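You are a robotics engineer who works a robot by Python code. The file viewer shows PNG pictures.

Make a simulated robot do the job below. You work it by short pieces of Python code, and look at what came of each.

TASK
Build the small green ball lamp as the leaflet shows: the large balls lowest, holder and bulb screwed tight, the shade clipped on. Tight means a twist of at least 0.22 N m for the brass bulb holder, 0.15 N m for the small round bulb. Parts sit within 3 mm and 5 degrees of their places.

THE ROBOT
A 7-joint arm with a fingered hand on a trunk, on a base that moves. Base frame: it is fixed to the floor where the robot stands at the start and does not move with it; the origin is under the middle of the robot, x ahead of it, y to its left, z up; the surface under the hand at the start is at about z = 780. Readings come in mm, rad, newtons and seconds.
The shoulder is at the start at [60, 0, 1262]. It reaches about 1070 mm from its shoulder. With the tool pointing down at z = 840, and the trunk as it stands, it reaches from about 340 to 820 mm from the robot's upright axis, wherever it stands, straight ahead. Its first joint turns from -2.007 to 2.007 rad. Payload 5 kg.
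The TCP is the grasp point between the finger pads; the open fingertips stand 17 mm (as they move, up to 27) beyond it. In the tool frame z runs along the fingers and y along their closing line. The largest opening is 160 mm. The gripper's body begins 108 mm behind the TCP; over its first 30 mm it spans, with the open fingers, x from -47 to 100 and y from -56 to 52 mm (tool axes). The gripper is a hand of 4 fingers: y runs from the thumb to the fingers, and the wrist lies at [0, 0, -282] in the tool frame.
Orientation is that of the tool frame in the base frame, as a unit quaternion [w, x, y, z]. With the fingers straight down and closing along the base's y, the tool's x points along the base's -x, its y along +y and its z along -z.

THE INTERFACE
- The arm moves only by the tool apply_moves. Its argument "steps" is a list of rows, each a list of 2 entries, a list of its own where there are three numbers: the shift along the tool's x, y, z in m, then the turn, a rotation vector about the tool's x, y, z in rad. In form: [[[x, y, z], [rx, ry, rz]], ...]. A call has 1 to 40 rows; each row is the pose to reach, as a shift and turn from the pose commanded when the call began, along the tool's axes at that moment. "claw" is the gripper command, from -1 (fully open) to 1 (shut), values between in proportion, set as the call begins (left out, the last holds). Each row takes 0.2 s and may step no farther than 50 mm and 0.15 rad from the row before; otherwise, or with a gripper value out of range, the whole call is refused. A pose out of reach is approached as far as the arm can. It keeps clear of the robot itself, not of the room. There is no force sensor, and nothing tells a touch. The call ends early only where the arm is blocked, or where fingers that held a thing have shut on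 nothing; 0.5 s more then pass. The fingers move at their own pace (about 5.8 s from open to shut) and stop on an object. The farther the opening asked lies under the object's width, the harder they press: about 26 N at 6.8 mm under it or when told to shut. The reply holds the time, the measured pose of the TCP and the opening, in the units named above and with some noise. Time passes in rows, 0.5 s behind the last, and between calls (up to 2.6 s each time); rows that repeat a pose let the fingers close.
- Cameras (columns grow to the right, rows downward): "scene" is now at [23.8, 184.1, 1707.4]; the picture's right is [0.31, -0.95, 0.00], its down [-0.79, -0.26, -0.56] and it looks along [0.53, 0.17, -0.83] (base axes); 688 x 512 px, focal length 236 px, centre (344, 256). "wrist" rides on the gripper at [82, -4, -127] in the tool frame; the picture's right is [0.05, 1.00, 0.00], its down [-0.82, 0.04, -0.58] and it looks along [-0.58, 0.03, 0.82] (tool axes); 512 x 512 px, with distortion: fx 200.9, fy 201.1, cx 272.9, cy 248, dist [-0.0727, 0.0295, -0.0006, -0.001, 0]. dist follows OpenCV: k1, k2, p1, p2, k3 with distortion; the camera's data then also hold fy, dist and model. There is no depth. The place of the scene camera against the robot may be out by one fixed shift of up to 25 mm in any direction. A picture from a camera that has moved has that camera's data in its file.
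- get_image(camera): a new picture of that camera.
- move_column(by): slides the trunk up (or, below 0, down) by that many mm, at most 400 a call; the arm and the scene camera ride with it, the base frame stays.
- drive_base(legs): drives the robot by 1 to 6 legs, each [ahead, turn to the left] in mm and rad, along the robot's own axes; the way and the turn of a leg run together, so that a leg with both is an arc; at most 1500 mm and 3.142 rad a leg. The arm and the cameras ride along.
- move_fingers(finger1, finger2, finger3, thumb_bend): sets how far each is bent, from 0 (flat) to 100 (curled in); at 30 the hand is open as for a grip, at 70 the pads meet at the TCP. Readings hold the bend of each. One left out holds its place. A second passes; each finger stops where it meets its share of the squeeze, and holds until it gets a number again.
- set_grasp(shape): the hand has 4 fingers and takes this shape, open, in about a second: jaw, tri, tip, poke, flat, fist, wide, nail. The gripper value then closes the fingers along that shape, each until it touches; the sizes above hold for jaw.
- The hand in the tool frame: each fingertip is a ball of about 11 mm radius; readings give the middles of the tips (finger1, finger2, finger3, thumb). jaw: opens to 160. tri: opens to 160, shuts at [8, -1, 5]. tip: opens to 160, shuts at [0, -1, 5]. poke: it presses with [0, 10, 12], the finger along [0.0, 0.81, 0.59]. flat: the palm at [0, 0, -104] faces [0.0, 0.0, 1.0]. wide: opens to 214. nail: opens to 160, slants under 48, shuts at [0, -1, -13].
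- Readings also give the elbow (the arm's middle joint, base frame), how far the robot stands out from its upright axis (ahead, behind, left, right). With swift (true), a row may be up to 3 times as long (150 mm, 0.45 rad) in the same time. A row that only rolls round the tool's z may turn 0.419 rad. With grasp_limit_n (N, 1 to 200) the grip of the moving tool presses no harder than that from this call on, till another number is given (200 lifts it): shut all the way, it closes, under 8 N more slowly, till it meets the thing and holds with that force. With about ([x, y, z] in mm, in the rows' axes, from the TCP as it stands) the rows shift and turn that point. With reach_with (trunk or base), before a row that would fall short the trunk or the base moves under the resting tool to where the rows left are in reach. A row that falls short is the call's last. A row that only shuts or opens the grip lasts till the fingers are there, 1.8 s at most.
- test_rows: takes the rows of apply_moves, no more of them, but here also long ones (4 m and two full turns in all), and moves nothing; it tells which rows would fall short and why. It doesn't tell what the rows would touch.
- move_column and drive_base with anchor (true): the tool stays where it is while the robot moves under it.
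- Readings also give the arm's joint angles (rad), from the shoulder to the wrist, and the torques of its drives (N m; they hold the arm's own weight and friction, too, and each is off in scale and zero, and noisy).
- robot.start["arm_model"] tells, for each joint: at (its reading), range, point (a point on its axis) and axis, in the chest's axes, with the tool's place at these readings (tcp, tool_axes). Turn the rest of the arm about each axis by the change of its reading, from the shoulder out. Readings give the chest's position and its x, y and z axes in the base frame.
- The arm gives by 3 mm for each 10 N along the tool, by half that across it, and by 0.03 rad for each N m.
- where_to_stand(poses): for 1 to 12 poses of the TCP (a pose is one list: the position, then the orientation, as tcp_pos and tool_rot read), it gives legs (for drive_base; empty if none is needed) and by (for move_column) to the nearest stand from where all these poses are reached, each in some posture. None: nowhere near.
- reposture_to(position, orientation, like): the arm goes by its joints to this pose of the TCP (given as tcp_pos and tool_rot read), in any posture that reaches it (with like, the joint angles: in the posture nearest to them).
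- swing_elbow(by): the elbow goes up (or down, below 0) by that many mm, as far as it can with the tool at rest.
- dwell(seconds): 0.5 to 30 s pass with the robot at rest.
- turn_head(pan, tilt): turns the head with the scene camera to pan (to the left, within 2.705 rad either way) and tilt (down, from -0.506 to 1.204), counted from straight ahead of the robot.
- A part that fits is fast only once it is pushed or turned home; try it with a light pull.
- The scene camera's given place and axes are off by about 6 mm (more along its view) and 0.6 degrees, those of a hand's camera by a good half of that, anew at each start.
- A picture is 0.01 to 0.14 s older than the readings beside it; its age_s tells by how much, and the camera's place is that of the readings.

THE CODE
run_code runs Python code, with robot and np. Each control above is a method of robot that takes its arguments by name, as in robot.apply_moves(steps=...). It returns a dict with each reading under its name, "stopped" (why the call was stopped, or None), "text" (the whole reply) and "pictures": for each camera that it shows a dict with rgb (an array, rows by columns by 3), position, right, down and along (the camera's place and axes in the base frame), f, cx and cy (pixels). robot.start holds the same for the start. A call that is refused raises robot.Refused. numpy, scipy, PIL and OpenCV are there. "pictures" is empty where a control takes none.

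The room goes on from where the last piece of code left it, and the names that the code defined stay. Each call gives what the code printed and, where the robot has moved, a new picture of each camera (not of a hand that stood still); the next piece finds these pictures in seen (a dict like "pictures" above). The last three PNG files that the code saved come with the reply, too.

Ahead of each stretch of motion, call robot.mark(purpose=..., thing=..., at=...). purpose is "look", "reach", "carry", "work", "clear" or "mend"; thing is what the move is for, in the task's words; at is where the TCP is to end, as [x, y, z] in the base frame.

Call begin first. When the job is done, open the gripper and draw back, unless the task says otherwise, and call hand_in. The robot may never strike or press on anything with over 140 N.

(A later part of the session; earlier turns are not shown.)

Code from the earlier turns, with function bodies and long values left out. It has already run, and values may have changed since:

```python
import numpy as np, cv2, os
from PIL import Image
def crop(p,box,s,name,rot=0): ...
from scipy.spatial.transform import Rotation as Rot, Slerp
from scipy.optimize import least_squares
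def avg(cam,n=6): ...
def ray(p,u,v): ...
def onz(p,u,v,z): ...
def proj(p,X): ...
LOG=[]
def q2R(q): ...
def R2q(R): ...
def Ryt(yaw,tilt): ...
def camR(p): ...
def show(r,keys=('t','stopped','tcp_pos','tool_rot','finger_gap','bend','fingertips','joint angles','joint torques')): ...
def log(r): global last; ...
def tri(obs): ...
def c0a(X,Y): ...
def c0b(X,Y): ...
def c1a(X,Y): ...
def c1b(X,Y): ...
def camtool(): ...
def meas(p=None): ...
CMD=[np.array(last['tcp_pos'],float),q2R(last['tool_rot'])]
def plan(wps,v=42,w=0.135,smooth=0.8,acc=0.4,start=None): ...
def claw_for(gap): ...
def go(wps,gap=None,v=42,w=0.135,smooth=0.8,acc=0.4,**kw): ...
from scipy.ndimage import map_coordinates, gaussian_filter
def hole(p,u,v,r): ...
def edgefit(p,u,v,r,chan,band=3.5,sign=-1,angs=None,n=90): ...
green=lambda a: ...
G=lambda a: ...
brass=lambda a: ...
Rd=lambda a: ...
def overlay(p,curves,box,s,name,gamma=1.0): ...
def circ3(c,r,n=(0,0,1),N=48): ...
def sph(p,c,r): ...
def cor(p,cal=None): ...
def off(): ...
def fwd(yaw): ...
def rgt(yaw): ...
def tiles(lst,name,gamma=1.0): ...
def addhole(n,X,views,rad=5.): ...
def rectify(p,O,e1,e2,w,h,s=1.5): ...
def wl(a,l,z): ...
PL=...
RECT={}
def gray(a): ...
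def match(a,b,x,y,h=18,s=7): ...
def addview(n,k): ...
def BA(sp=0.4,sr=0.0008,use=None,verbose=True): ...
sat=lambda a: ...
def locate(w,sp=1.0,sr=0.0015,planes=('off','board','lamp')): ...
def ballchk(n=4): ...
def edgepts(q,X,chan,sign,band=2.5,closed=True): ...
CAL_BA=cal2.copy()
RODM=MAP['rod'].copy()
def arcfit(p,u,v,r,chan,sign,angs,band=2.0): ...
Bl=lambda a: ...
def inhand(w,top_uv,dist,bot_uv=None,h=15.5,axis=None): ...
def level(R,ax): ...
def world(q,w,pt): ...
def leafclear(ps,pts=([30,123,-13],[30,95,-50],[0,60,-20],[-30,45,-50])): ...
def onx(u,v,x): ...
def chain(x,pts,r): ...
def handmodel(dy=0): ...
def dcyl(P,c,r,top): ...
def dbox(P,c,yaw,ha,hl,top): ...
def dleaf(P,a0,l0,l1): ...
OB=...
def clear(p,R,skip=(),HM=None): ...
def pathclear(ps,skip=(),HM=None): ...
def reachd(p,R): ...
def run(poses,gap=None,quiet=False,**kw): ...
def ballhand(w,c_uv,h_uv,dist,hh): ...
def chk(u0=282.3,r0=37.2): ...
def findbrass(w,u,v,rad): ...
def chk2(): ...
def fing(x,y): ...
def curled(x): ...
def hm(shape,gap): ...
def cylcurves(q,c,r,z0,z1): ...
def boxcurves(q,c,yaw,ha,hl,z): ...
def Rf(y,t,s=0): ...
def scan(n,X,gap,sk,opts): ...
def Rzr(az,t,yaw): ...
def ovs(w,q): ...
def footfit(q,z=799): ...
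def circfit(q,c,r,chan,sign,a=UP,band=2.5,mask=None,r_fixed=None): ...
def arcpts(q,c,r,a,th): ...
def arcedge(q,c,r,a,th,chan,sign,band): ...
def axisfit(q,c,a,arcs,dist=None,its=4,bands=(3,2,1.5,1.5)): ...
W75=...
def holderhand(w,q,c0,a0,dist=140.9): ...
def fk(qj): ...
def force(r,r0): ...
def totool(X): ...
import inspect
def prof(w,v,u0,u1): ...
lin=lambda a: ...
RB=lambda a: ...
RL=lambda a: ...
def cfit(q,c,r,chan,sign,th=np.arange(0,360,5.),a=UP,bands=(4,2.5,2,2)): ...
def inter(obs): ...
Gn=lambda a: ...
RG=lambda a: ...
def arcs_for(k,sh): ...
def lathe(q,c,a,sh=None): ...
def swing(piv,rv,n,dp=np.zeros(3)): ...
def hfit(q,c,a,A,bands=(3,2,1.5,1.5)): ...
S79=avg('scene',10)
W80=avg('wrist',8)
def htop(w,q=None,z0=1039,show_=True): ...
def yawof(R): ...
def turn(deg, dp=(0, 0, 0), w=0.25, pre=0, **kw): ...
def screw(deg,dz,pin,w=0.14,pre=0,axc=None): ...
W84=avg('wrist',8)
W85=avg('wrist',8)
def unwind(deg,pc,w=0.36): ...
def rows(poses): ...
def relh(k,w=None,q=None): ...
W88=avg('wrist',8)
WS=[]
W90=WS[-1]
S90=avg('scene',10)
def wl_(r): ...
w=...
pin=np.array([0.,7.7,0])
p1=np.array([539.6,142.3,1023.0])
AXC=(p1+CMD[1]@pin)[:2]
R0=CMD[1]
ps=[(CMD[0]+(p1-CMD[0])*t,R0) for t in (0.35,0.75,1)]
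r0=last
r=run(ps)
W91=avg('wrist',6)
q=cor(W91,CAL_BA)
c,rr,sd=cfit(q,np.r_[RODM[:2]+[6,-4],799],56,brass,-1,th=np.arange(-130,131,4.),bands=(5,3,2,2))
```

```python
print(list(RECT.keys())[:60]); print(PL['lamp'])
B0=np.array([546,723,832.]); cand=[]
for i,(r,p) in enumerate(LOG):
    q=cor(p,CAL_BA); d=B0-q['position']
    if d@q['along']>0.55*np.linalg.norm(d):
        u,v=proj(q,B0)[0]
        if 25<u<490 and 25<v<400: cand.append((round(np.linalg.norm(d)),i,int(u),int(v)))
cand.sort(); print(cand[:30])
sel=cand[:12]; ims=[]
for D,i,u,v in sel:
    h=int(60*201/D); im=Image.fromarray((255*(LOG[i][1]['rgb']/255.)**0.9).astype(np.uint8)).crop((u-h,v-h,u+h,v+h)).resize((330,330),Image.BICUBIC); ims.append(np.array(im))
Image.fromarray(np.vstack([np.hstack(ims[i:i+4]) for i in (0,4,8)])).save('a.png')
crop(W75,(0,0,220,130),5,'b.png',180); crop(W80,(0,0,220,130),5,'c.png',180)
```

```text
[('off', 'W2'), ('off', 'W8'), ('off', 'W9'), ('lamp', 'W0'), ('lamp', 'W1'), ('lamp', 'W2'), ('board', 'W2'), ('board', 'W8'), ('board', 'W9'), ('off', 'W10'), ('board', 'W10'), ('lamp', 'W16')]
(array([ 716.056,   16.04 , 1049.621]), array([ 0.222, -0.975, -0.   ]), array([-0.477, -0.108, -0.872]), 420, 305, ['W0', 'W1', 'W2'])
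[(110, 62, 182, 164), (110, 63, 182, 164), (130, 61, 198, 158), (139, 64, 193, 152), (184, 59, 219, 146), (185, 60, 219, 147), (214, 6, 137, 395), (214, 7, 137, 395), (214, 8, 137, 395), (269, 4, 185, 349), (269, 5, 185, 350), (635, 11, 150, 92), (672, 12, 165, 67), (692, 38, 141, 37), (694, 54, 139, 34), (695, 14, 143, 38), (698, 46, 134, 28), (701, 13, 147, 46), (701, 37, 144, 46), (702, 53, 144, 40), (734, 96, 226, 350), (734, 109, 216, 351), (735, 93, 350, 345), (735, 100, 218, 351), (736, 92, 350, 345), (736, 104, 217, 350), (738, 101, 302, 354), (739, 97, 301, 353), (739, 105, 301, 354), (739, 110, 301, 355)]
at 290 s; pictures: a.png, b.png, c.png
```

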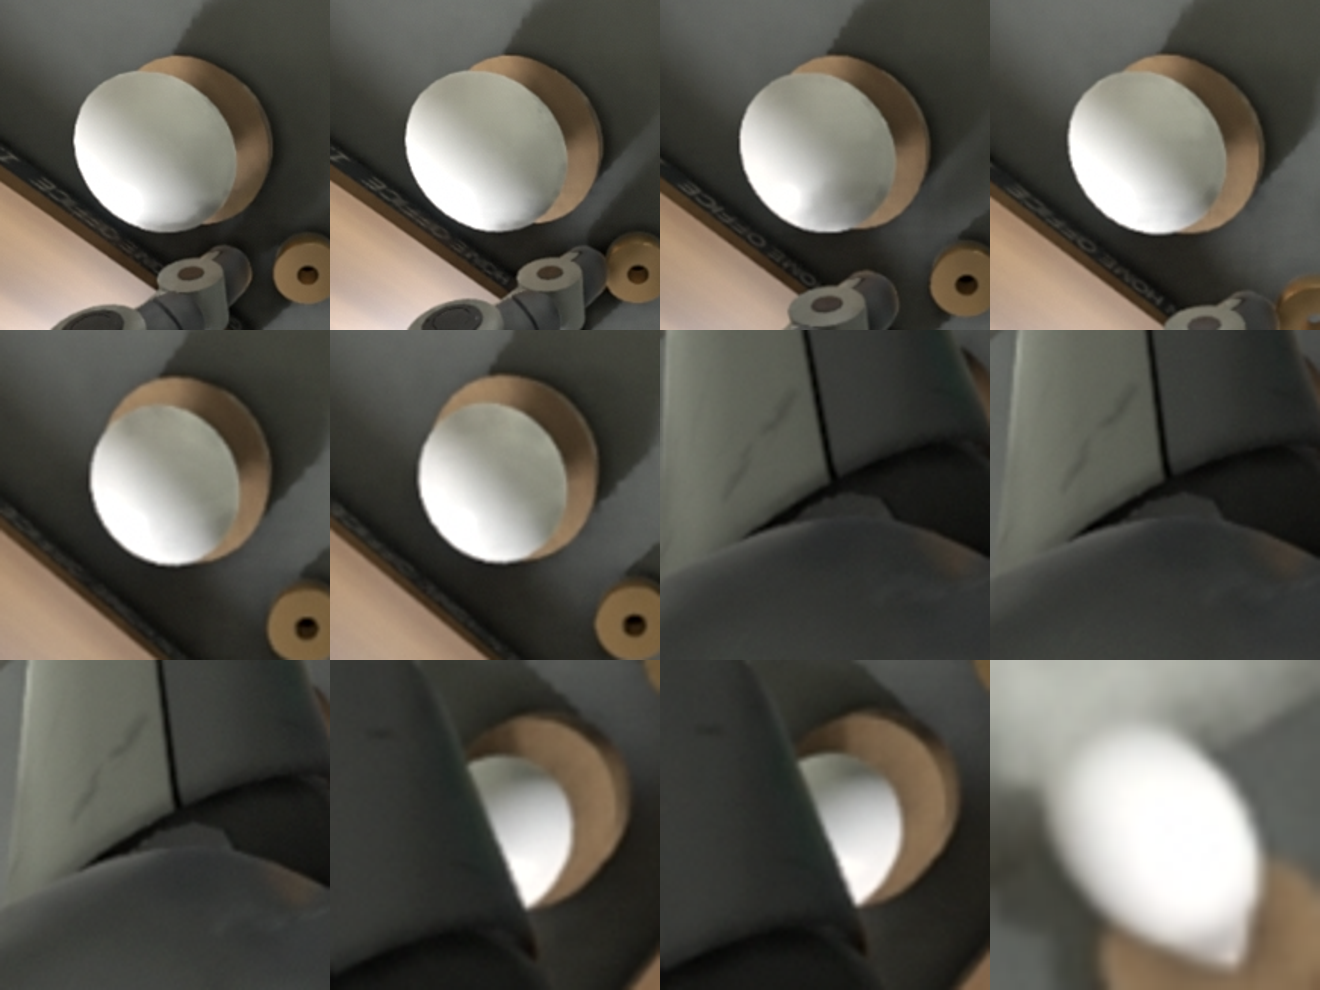

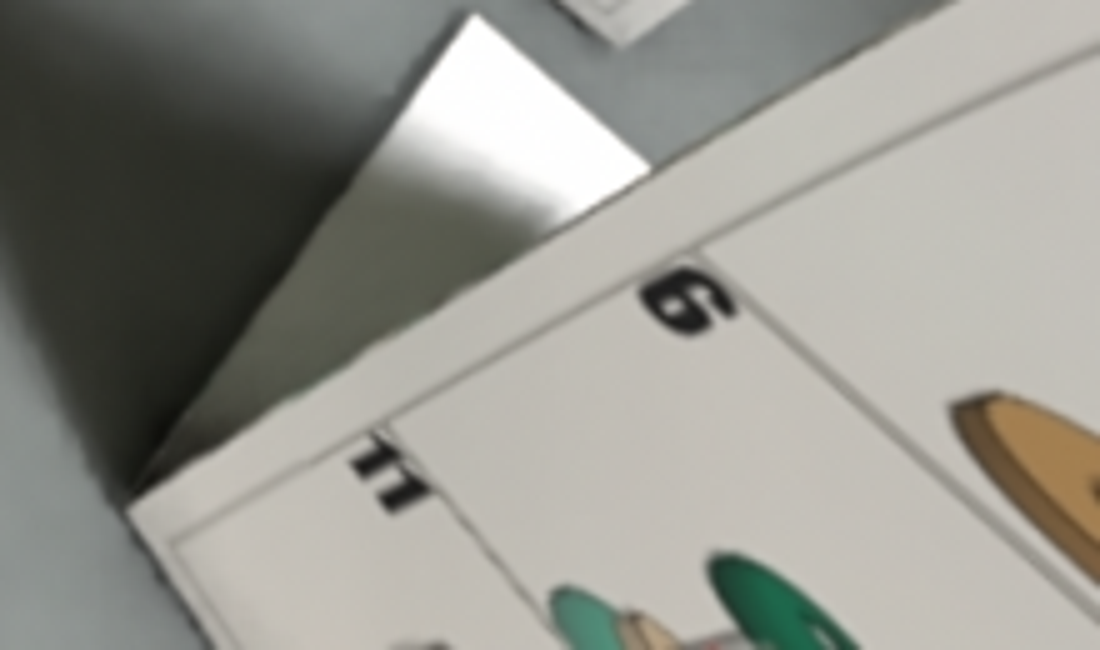

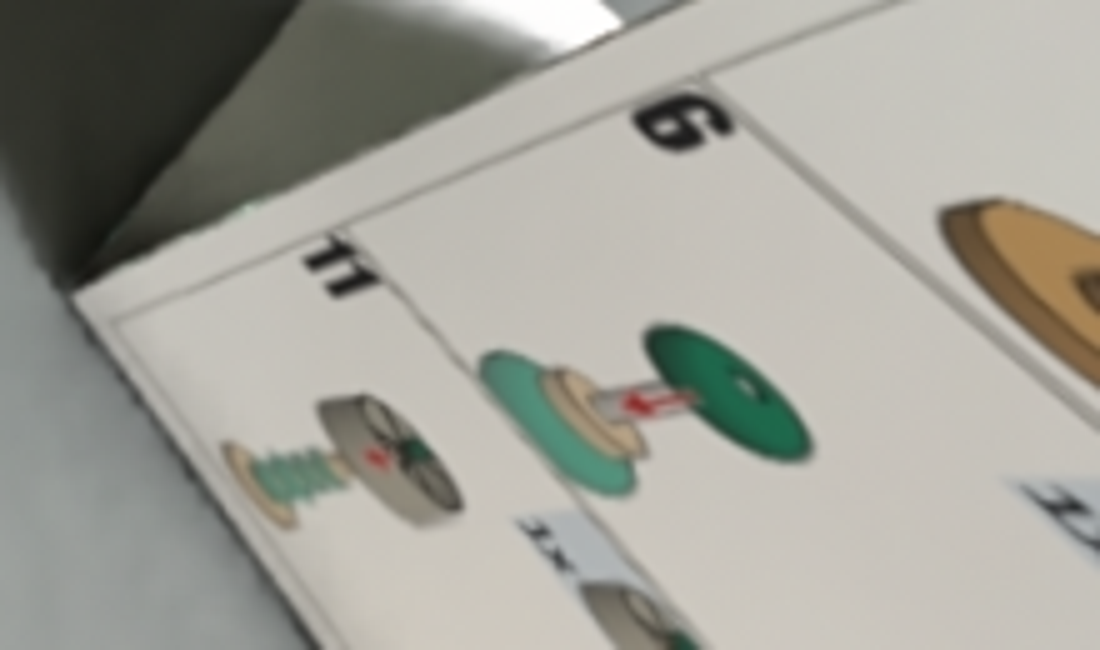

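```python
def sphfit(q,c,r,chan=Bl,sign=-1,th=None,bands=(6,3,2,2)):
    th=np.arange(0,360,4.) if th is None else th
    d=c-q['position']; D=np.linalg.norm(d); d/=D; al_=np.arcsin(r/D)
    for b in bands:
        e1=q['right']-d*(d@q['right']); e1/=np.linalg.norm(e1); e2=np.cross(d,e1); t=np.radians(th)
        mk=lambda a:proj(q,q['position']+100*(np.cos(a)*d+np.sin(a)*(np.outer(np.cos(t),e1)+np.outer(np.sin(t),e2))))
        uv=mk(al_); n=mk(al_+1e-3)-uv; n/=np.linalg.norm(n,axis=1)[:,None]; rr=np.linspace(-b,b,61)
        pr=map_coordinates(chan(np.asarray(q['rgb'],float)),[uv[:,1:]+n[:,1:]*rr,uv[:,:1]+n[:,:1]*rr],order=3); g=np.gradient(pr,axis=1); g=(np.abs(g) if sign==0 else (sign*g).clip(0))**4
        pts=uv+n*((g*rr).sum(1)/(g.sum(1)+1e-12))[:,None]; dd=np.array([ray(q,*p) for p in pts])
        s=least_squares(lambda x:(np.arccos((dd@((d+x[0]*e1+x[1]*e2)/np.linalg.norm(d+x[0]*e1+x[1]*e2))).clip(-1,1))-x[2])*201,[0,0,al_],loss='soft_l1',f_scale=0.3)
        d=d+s.x[0]*e1+s.x[1]*e2; d/=np.linalg.norm(d); al_=s.x[2]
    return d,al_,s.fun.std()
obs=[]
for i in (59,61,62,64):
    q=cor(LOG[i][1],CAL_BA); d,al_,sd=sphfit(q,B0+[-3,-2,0],21.5); obs.append((q['position'],d)); print(i,al_,sd,[ (q['position']+d*r/np.sin(al_)).round(1) for r in (21,22.5)])
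print(inter(obs))
ims=[]
for k in ('W0','W1','W2','W16'):
    a,_=rectify(cor(globals()[k]),*PL['lamp'][:5],0.35); ims.append(a)
Image.fromarray(ims[1].clip(0,255).astype(np.uint8)).save('a.png'); Image.fromarray(ims[3].clip(0,255).astype(np.uint8)).save('b.png')
tiles([(W88,301,350,18,16),(W85,226,346,18,16),(S90,299,264,18,16)],'c.png')
```

```text
59 0.12405035070717602 0.1787528487029298 [array([543.6, 727.6, 845. ]), array([544. , 724.4, 833.3])]
61 0.1758029263503112 0.3982629551244442 [array([544.3, 726.5, 841.5]), array([543.8, 723.7, 833.4])]
62 0.20639862004013945 0.2714671746610861 [array([544.1, 726.5, 838.7]), array([543.6, 723.6, 832. ])]
64 0.16265205163132215 0.23077041776475393 [array([544.1, 726.4, 840.9]), array([543.3, 723.3, 832.2])]
(array([543.849, 724.953, 836.02 ]), [np.float64(0.22), np.float64(0.35), np.float64(0.38), np.float64(0.33)])
at 290 s; pictures: a.png, b.png, c.png
```

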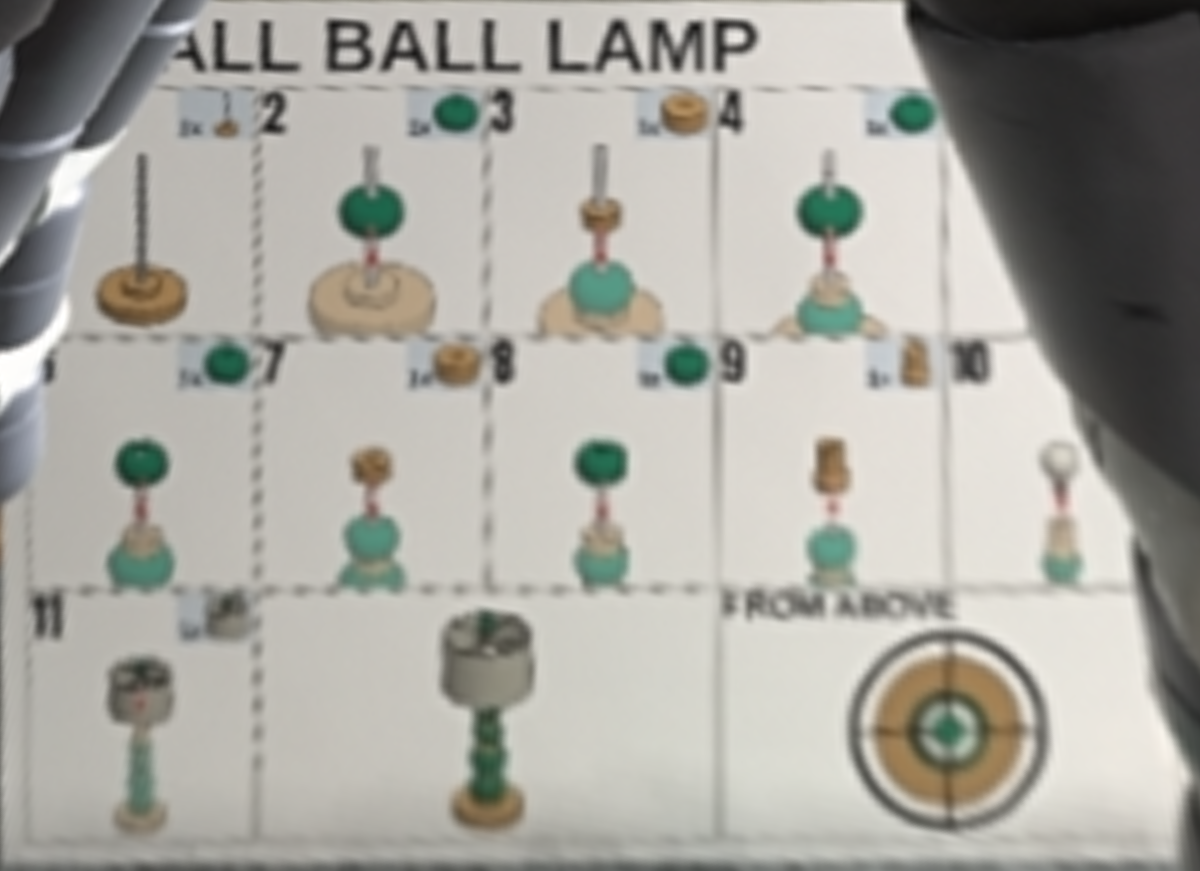

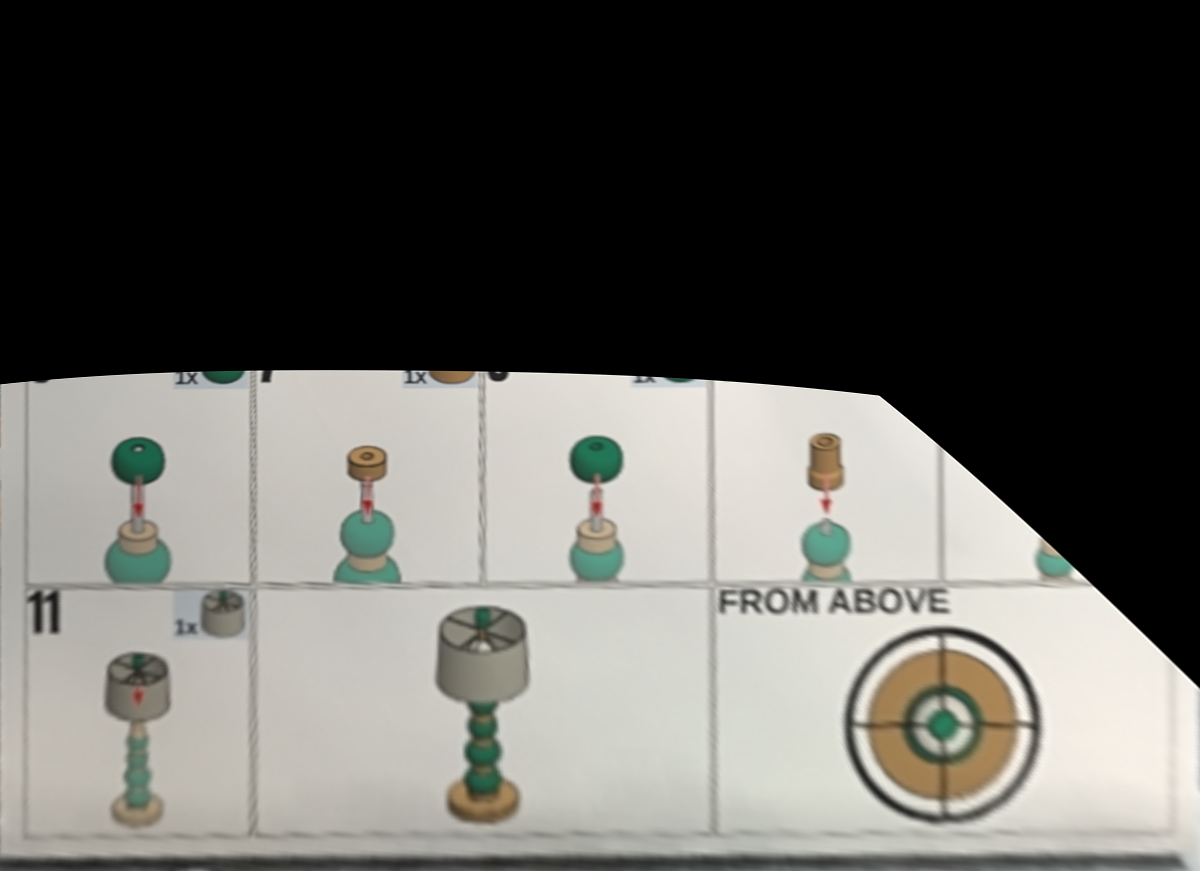

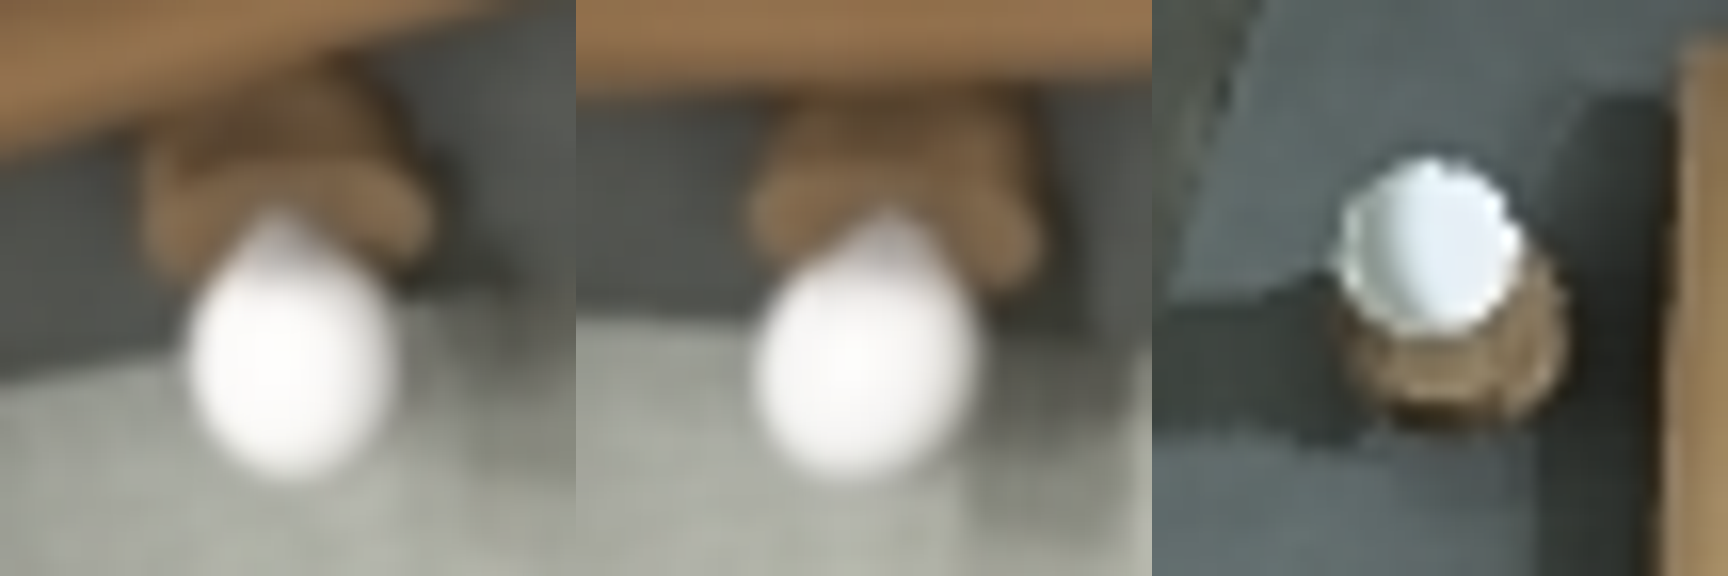

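```python
B0=np.array([543.8,724.5,835.]); Rb=Ryt(270,-12); pg=B0-Rb@np.array([0,0.5,4.5]); ph=pg-55*Rb[:,2]
LAMP=np.array([543.4,134.3]); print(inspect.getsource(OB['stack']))
def cyl(c,r,z1): return lambda P:np.hypot(np.maximum(np.hypot(P[:,0]-c[0],P[:,1]-c[1])-r,0),np.maximum(P[:,2]-z1,0))
OB['holder']=cyl(LAMP+[2,2],15,1034)
p0,R0=CMD[0].copy(),CMD[1]; y0=yawof(R0)
ps1=[(p0,R0)]+plan([(p0+[1,-2,45],Ryt(y0+8,0))],v=25)
allp=[(p0,R0)]+plan([(p0+[1,-2,50],Ryt(y0+12,0)),([540,260,1095],Ryt(115,0)),([545,480,1070],Ryt(195,-4)),([545,680,985],Ryt(255,-11)),(ph,Rb)],v=42,w=0.146)
print(len(allp),pathclear(allp,('rod',),hm('jaw',66)),[reachd(*p) for p in allp[::4]])
t=robot.test_rows(steps=rows(allp+[(pg,Rb)])); print(t['text'])
if 'every row is in reach' in t['text'] and min(c for c,_ in pathclear(allp,('rod',),hm('jaw',66)))>5:
    robot.mark(purpose='clear',thing='brass bulb holder',at=p0.round(1).tolist())
    r=run(allp[:1],gap=66,grasp_limit_n=200); show(r,('fingertips','joint torques'))
    W92=avg('wrist',6)
    if r['finger_gap']>50:
        robot.mark(purpose='reach',thing='small round bulb',at=pg.round(1).tolist())
        r=run(allp[1:]); show(r); W93=avg('wrist',8); crop(W93,(150,100,400,350),4,'a.png')
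    tiles([(W92,274,215,64,6)],'b.png',0.8)
```

```text
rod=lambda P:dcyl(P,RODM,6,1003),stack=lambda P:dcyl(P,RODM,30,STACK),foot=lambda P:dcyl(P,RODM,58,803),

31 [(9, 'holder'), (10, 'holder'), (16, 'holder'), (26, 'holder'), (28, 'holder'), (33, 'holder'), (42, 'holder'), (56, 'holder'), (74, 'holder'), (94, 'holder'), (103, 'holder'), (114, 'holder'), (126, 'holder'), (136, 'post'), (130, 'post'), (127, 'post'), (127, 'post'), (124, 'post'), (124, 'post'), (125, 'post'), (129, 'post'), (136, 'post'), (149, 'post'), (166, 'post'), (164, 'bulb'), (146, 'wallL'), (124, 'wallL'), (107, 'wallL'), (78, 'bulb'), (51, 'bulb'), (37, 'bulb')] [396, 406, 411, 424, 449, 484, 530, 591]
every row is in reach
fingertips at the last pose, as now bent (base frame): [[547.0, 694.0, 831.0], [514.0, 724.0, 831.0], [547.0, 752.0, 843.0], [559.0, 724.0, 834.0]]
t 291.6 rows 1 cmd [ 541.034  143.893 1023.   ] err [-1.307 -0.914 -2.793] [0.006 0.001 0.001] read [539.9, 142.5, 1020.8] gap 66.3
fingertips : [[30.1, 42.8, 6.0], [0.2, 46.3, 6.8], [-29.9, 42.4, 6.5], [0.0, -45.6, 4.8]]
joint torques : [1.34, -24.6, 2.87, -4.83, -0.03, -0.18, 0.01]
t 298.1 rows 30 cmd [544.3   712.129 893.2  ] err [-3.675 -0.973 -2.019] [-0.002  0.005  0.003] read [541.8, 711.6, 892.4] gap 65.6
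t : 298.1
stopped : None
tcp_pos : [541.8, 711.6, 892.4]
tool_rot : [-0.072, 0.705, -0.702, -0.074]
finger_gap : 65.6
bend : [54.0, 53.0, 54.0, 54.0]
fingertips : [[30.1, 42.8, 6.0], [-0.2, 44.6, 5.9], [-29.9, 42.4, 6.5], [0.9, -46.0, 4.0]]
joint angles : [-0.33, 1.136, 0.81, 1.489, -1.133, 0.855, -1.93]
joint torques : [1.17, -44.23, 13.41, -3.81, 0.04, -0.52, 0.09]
at 298 s; pictures: scene, wrist, a.png, b.png
```

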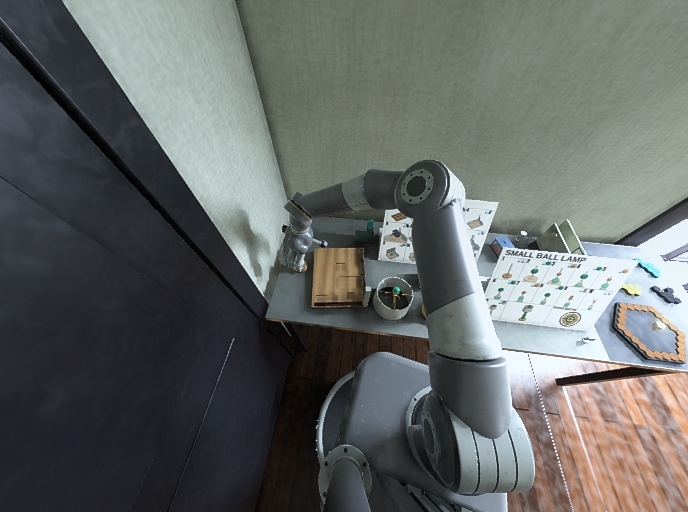

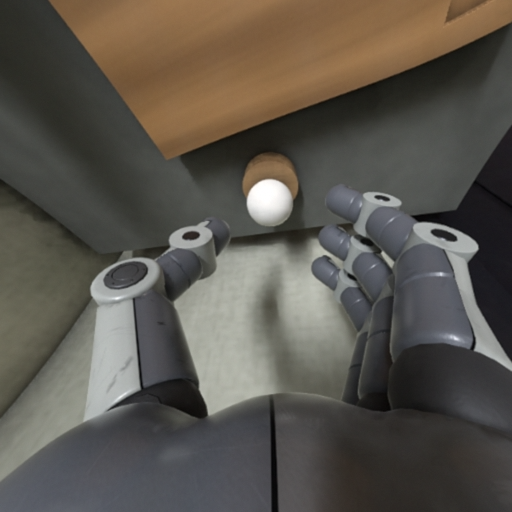

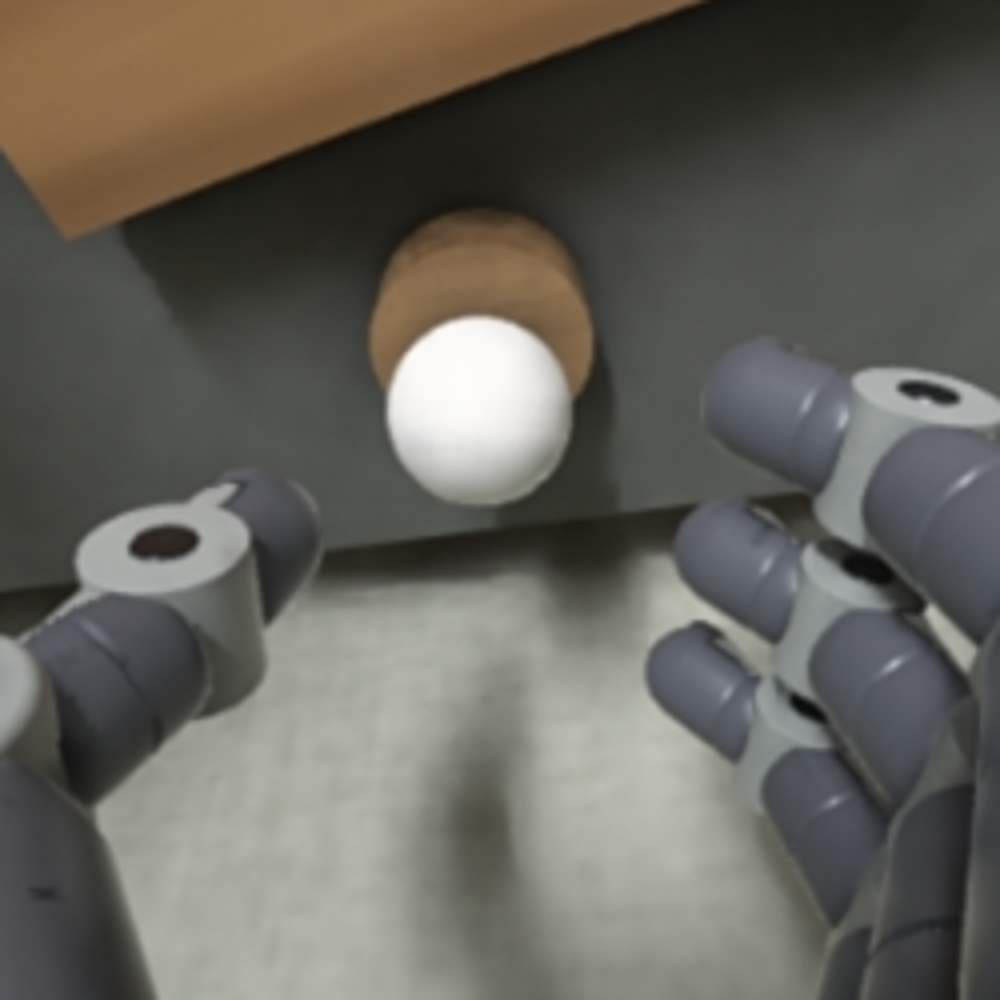

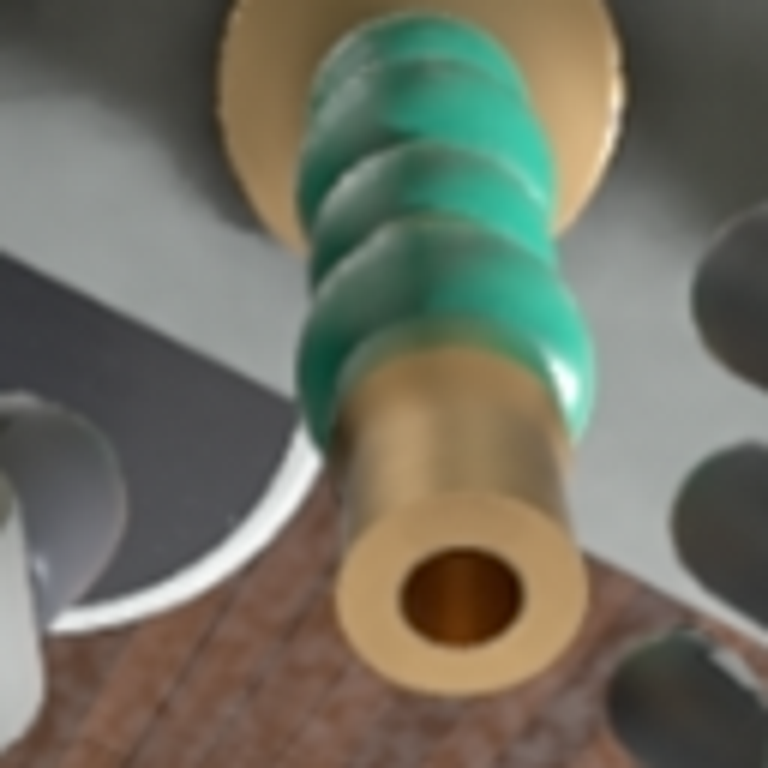

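```python
q=cor(W93,CAL_BA); d,al_,sd=sphfit(q,B0,22,th=np.r_[130:410:4.]); print(al_,sd,[(q['position']+d*r/np.sin(al_)).round(1) for r in (21.5,22,22.5)])
X,e=inter(obs+[(q['position'],d)]*3); print(X,e,'r',np.linalg.norm(X-q['position'])*np.sin(al_),[round(np.linalg.norm(X-o[0])*np.sin(a),2) for o,a in zip(obs,(0.12405,0.1758,0.2064,0.16265))])
ob2=[]
c,rr,sd=cfit(q,np.r_[X[:2],805],30,Rd,-1,th=np.arange(-115,116,4.),bands=(4,3,2,2)); print('stand top',c,rr,sd); ob2+= [(q['position'],(c-q['position'])/np.linalg.norm(c-q['position']))]*2
c2,rr2,sd=cfit(q,np.r_[X[:2],783],30,Rd,-1,th=np.arange(-70,71,4.),bands=(4,3,2,2)); print('stand bottom',c2,rr2,sd)
for i in (59,62):
    qq=cor(LOG[i][1],CAL_BA); P=circ3(np.r_[X[:2],805],30,N=120); pts,n,g=edgepts(qq,P,lambda a:a[...,0]-a[...,2],-1,5); ok=g>0.4*np.percentile(g,90); Y=np.array([onz(qq,u,v,805)[:2] for u,v in pts[ok]])
    s=least_squares(lambda x:np.hypot(*(Y-x[:2]).T)-x[2],[X[0],X[1],30],loss='soft_l1',f_scale=0.3); print(i,s.x,ok.sum()); dd=np.r_[s.x[:2],805]-qq['position']; ob2.append((qq['position'],dd/np.linalg.norm(dd)))
print(inter(ob2))
overlay(q,[sph(q,X,22),proj(q,circ3(c,rr)),proj(q,circ3(c2,rr2))],(230,140,310,235),10,'a.png',0.8)
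```

```text
0.11206701274053177 0.13998838255084128 [array([545. , 714.9, 839. ]), array([544.9, 717.5, 835.3]), array([544.9, 720. , 831.7])]
[544.094 722.279 828.563] [np.float64(0.85), np.float64(0.64), np.float64(0.71), np.float64(1.14), np.float64(0.78), np.float64(0.78), np.float64(0.78)] r 22.92891330854587 [np.float64(23.14), np.float64(23.38), np.float64(23.24), np.float64(23.1)]
stand top [544.933 719.13  805.   ] 29.775170639728312 0.30735438463475745
stand bottom [545.374 718.475 783.   ] 28.607763174676215 0.31400680550256116
59 [543.938 724.821  29.946] 69
62 [543.712 724.305  29.648] 61
(array([544.313, 722.806, 798.931]), [np.float64(0.57), np.float64(0.57), np.float64(0.63), np.float64(1.06)])
at 298 s; pictures: a.png
```

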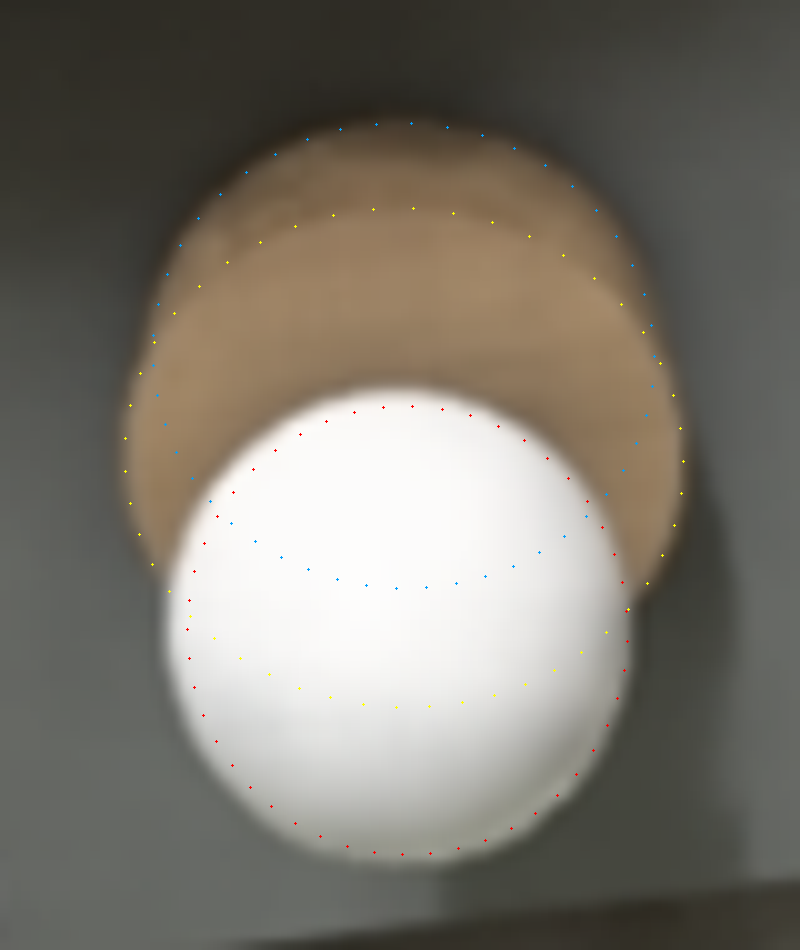

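```python
RB_=22.55
def globe(w,q=None,c0=None,th=np.r_[130:410:4.],sign=-1):
    q=q or cor(w); d,al_,sd=sphfit(q,c0,RB_,th=th,sign=sign); c=q['position']+d*RB_/np.sin(al_); pm,Rm=meas(w)
    print('globe',c.round(1),'tool',(Rm.T@(c-pm)).round(1),'px',proj(q,c)[0].round(2),'ang',round(al_,4),'sd',round(sd,2)); return c
c=globe(W93,None,np.array([544.9,720,831.7]))
pg=c-Rb@np.array([0,-0.5,3.5])+np.array([2.0,1.0,2.3])
robot.mark(purpose='reach',thing='small round bulb',at=pg.round(1).tolist())
r=go([(pg,Rb)],v=16); W94=avg('wrist',8); c=globe(W94,None,c); globe(W94,cor(W94,CAL_BA),c)
crop(W94,(190,140,360,310),6,'a.png')
```

```text
globe [546.  720.7 831.5] tool [ 3.  -5.7 60.4] px [269.5  202.86] ang 0.1121 sd 0.14
t 299.6 rows 6 cmd [547.5   720.939 837.188] err [-3.44  -2.941 -1.777] [-0.001  0.005  0.002] read [543.1, 718.2, 835.2] gap 65.6
globe [546.2 720.4 832.5] tool [-1.7 -2.2  3.4] px [272.81 238.3 ] ang 0.1478 sd 0.15
globe [545.2 719.7 832.2] tool [-1.  -1.1  3.4] px [272.81 238.3 ] ang 0.1478 sd 0.15
at 300 s; pictures: scene, wrist, a.png
```

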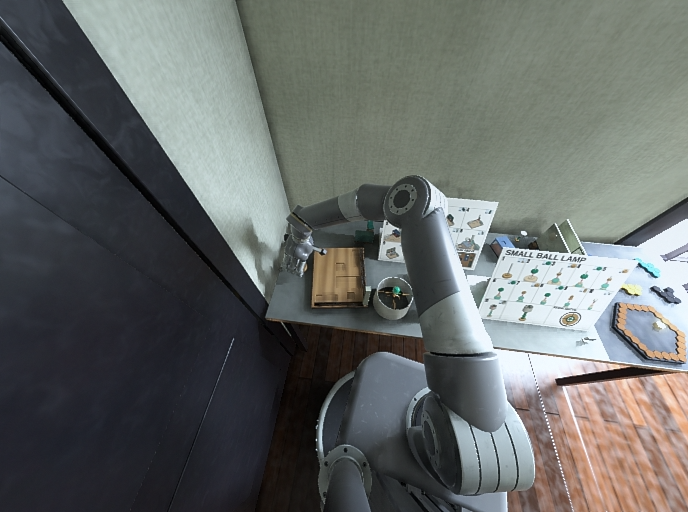

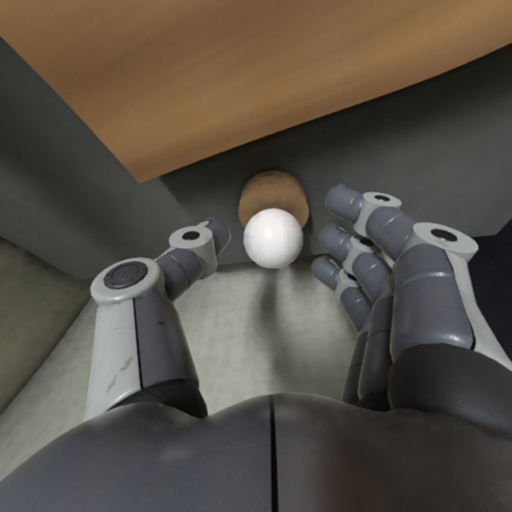

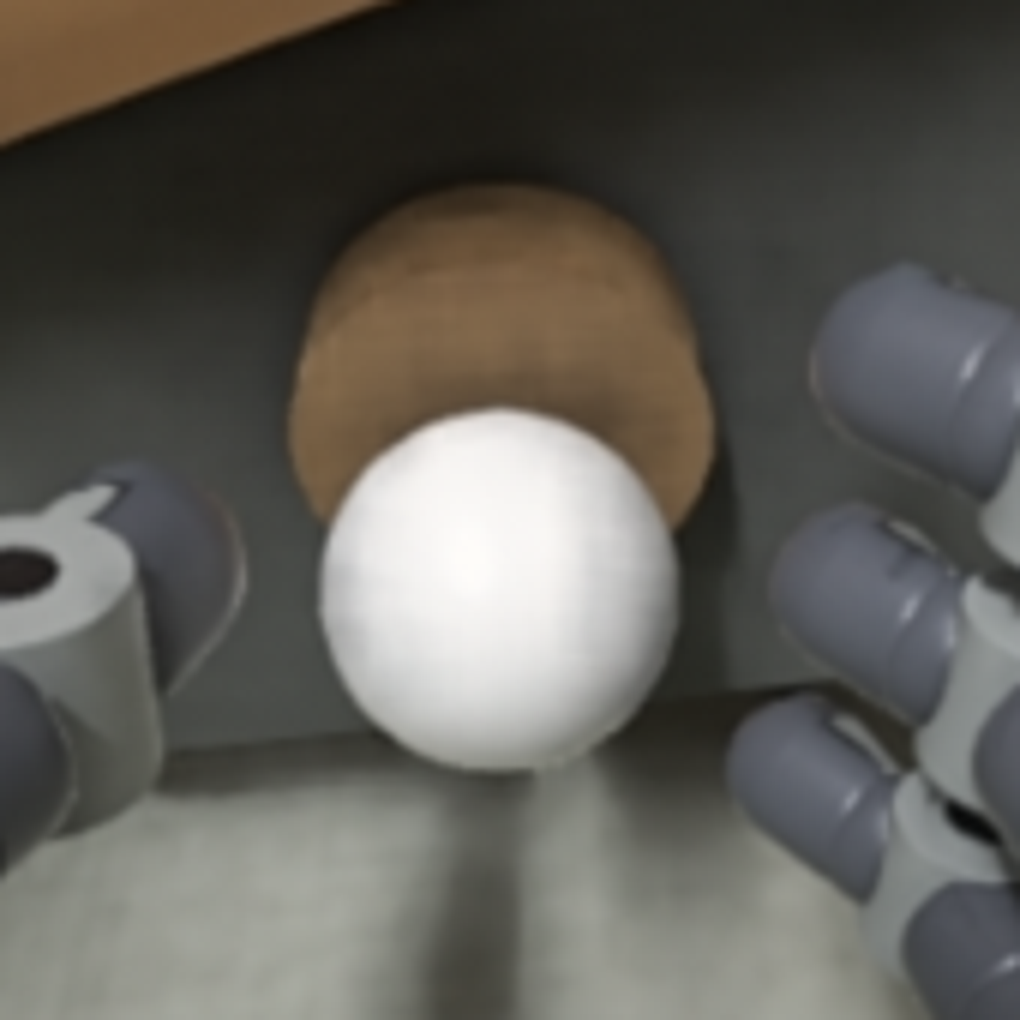

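```python
pg2=CMD[0]+Rb@np.array([-1.4,-1.8,0])
r=run([(pg2,Rb)]*9,claw=1.0,grasp_limit_n=12); show(r)
W95=avg('wrist',8); c=globe(W95,None,c,th=np.r_[205:290:3.,95:150:3.],sign=0)
tiles([(W94,274,225,62,6),(W95,274,225,62,6)],'a.png')
```

```text
t 301.9 rows 9 cmd [549.3   722.309 837.479] err [-3.671 -2.351 -0.829] [0.001 0.005 0.   ] read [545.7, 720.3, 835.6] gap 29.1
t : 301.9
stopped : None
tcp_pos : [545.7, 720.3, 835.6]
tool_rot : [-0.072, 0.704, -0.702, -0.075]
finger_gap : 29.1
bend : [69.0, 58.0, 68.0, 59.0]
fingertips : [[30.1, 11.9, 6.5], [0.0, 33.1, 7.2], [-30.0, 13.2, 7.4], [0.6, -35.3, 3.9]]
joint angles : [-0.367, 1.25, 0.777, 1.408, -1.182, 0.813, -1.909]
joint torques : [1.57, -45.01, 13.56, -3.45, 0.04, -0.47, 0.06]
globe [546.3 720.1 833.1] tool [ 0.6 -0.7  3.5] px [274.91 235.67] ang 0.1489 sd 0.1
at 302 s; pictures: scene, wrist, a.png
```

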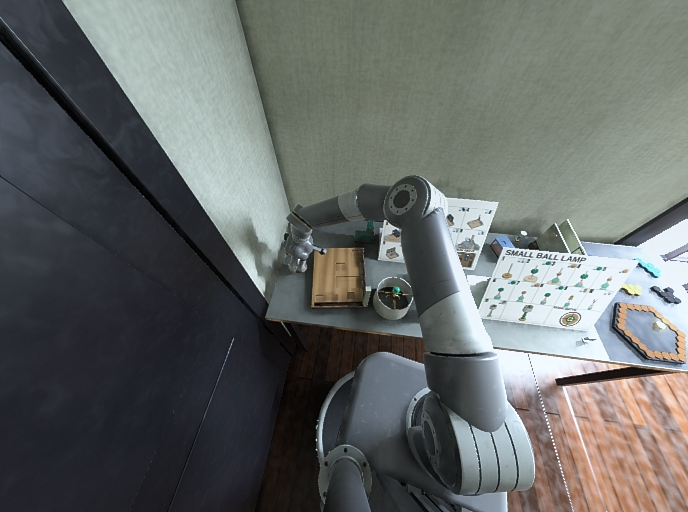

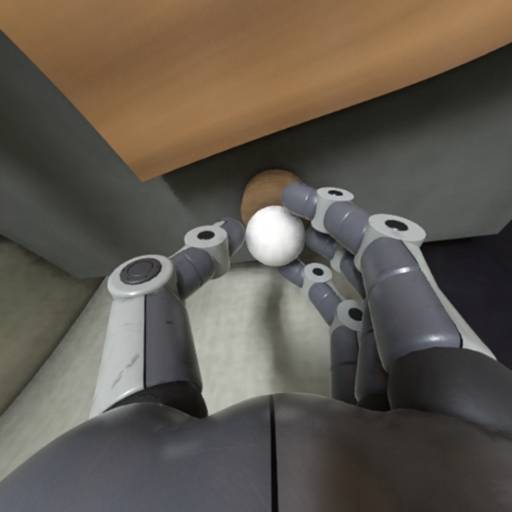

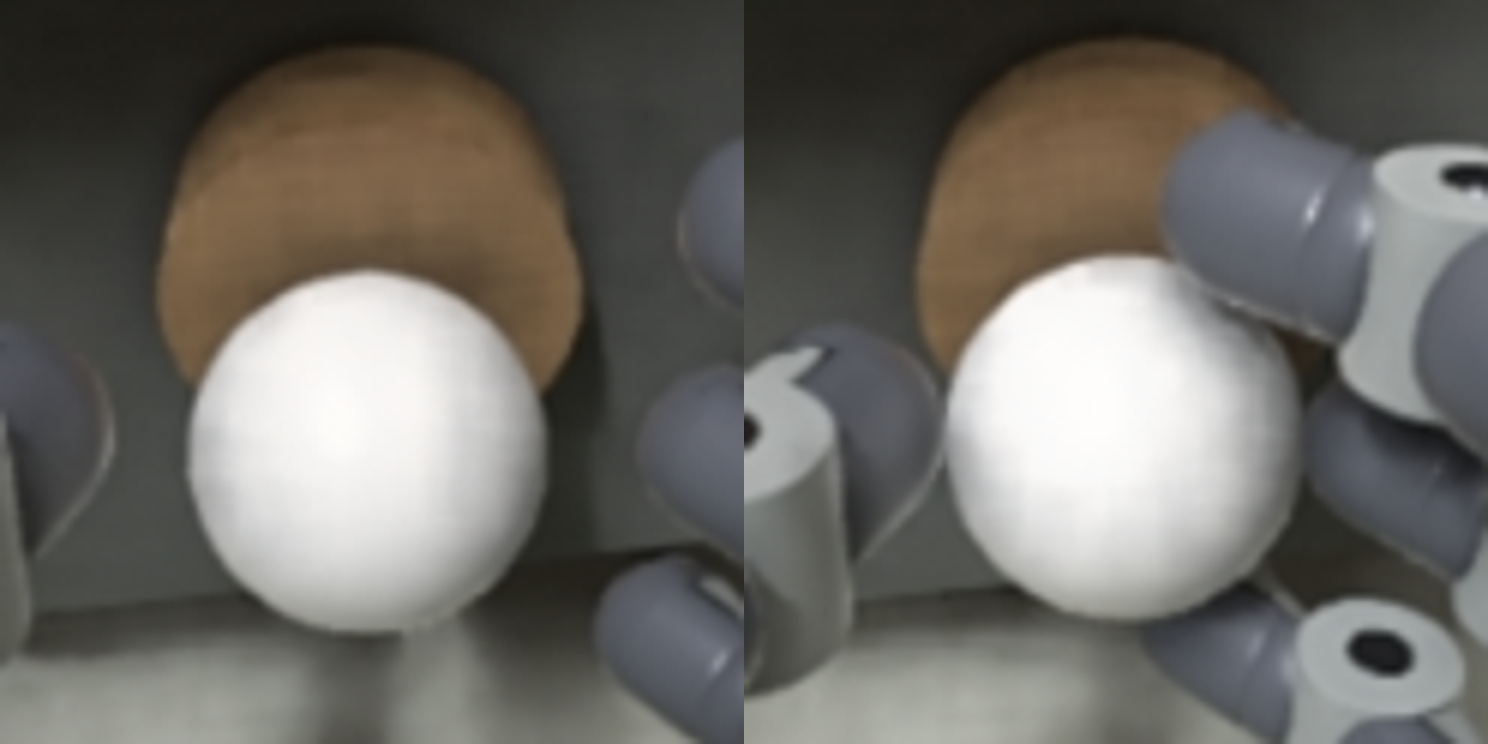

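```python
p0=CMD[0].copy()
r=run([(p0,Rb)]*2,claw=1.0,grasp_limit_n=12); show(r,('fingertips','joint torques'))
W96=avg('wrist',6); c=globe(W96,None,c,th=np.r_[205:280:3.,95:150:3.],sign=0)
ft=np.array(r['fingertips'])
if ft[1,1]-ft[3,1]<67:
    robot.mark(purpose='carry',thing='small round bulb',at=[544,135,1075])
    r=run([(p0+[0,0,z],Rb) for z in (3,9,17,26,35,41,44)]); show(r,('fingertips','joint torques'))
    W97=avg('wrist',8); c=globe(W97,None,c+[0,0,44],th=np.r_[205:280:3.,95:150:3.],sign=0)
    tiles([(W96,274,215,62,6),(W97,274,215,62,6)],'a.png',0.8)
else: tiles([(W96,274,215,62,6)],'a.png',0.8)
```

```text
t 302.7 rows 2 cmd [549.3   722.309 837.479] err [-3.652 -2.348 -0.938] [0.001 0.005 0.   ] read [545.7, 720.3, 835.5] gap 26.0
fingertips : [[30.2, 8.1, 6.2], [0.2, 32.0, 6.9], [-29.7, 10.1, 6.0], [1.1, -32.1, 4.1]]
joint torques : [1.35, -45.33, 13.58, -3.41, 0.03, -0.48, 0.04]
globe [545.8 720.1 833.2] tool [ 0.5 -0.2  3.3] px [275.58 235.92] ang 0.1489 sd 0.38
t 304.4 rows 7 cmd [549.3   722.309 881.479] err [-2.14  -2.391 -1.81 ] [-0.002  0.002  0.   ] read [546.0, 722.3, 879.8] gap 26.2
fingertips : [[30.2, 8.1, 6.2], [-0.7, 31.7, 5.5], [-29.7, 10.1, 6.0], [1.1, -32.1, 4.1]]
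joint torques : [1.34, -43.71, 13.73, -3.92, 0.08, -0.42, -0.04]
globe [548.2 726.5 867.6] tool [-3.9 -1.  13.1] px [274.12 234.16] ang 0.139 sd 0.44
at 304 s; pictures: scene, wrist, a.png
```

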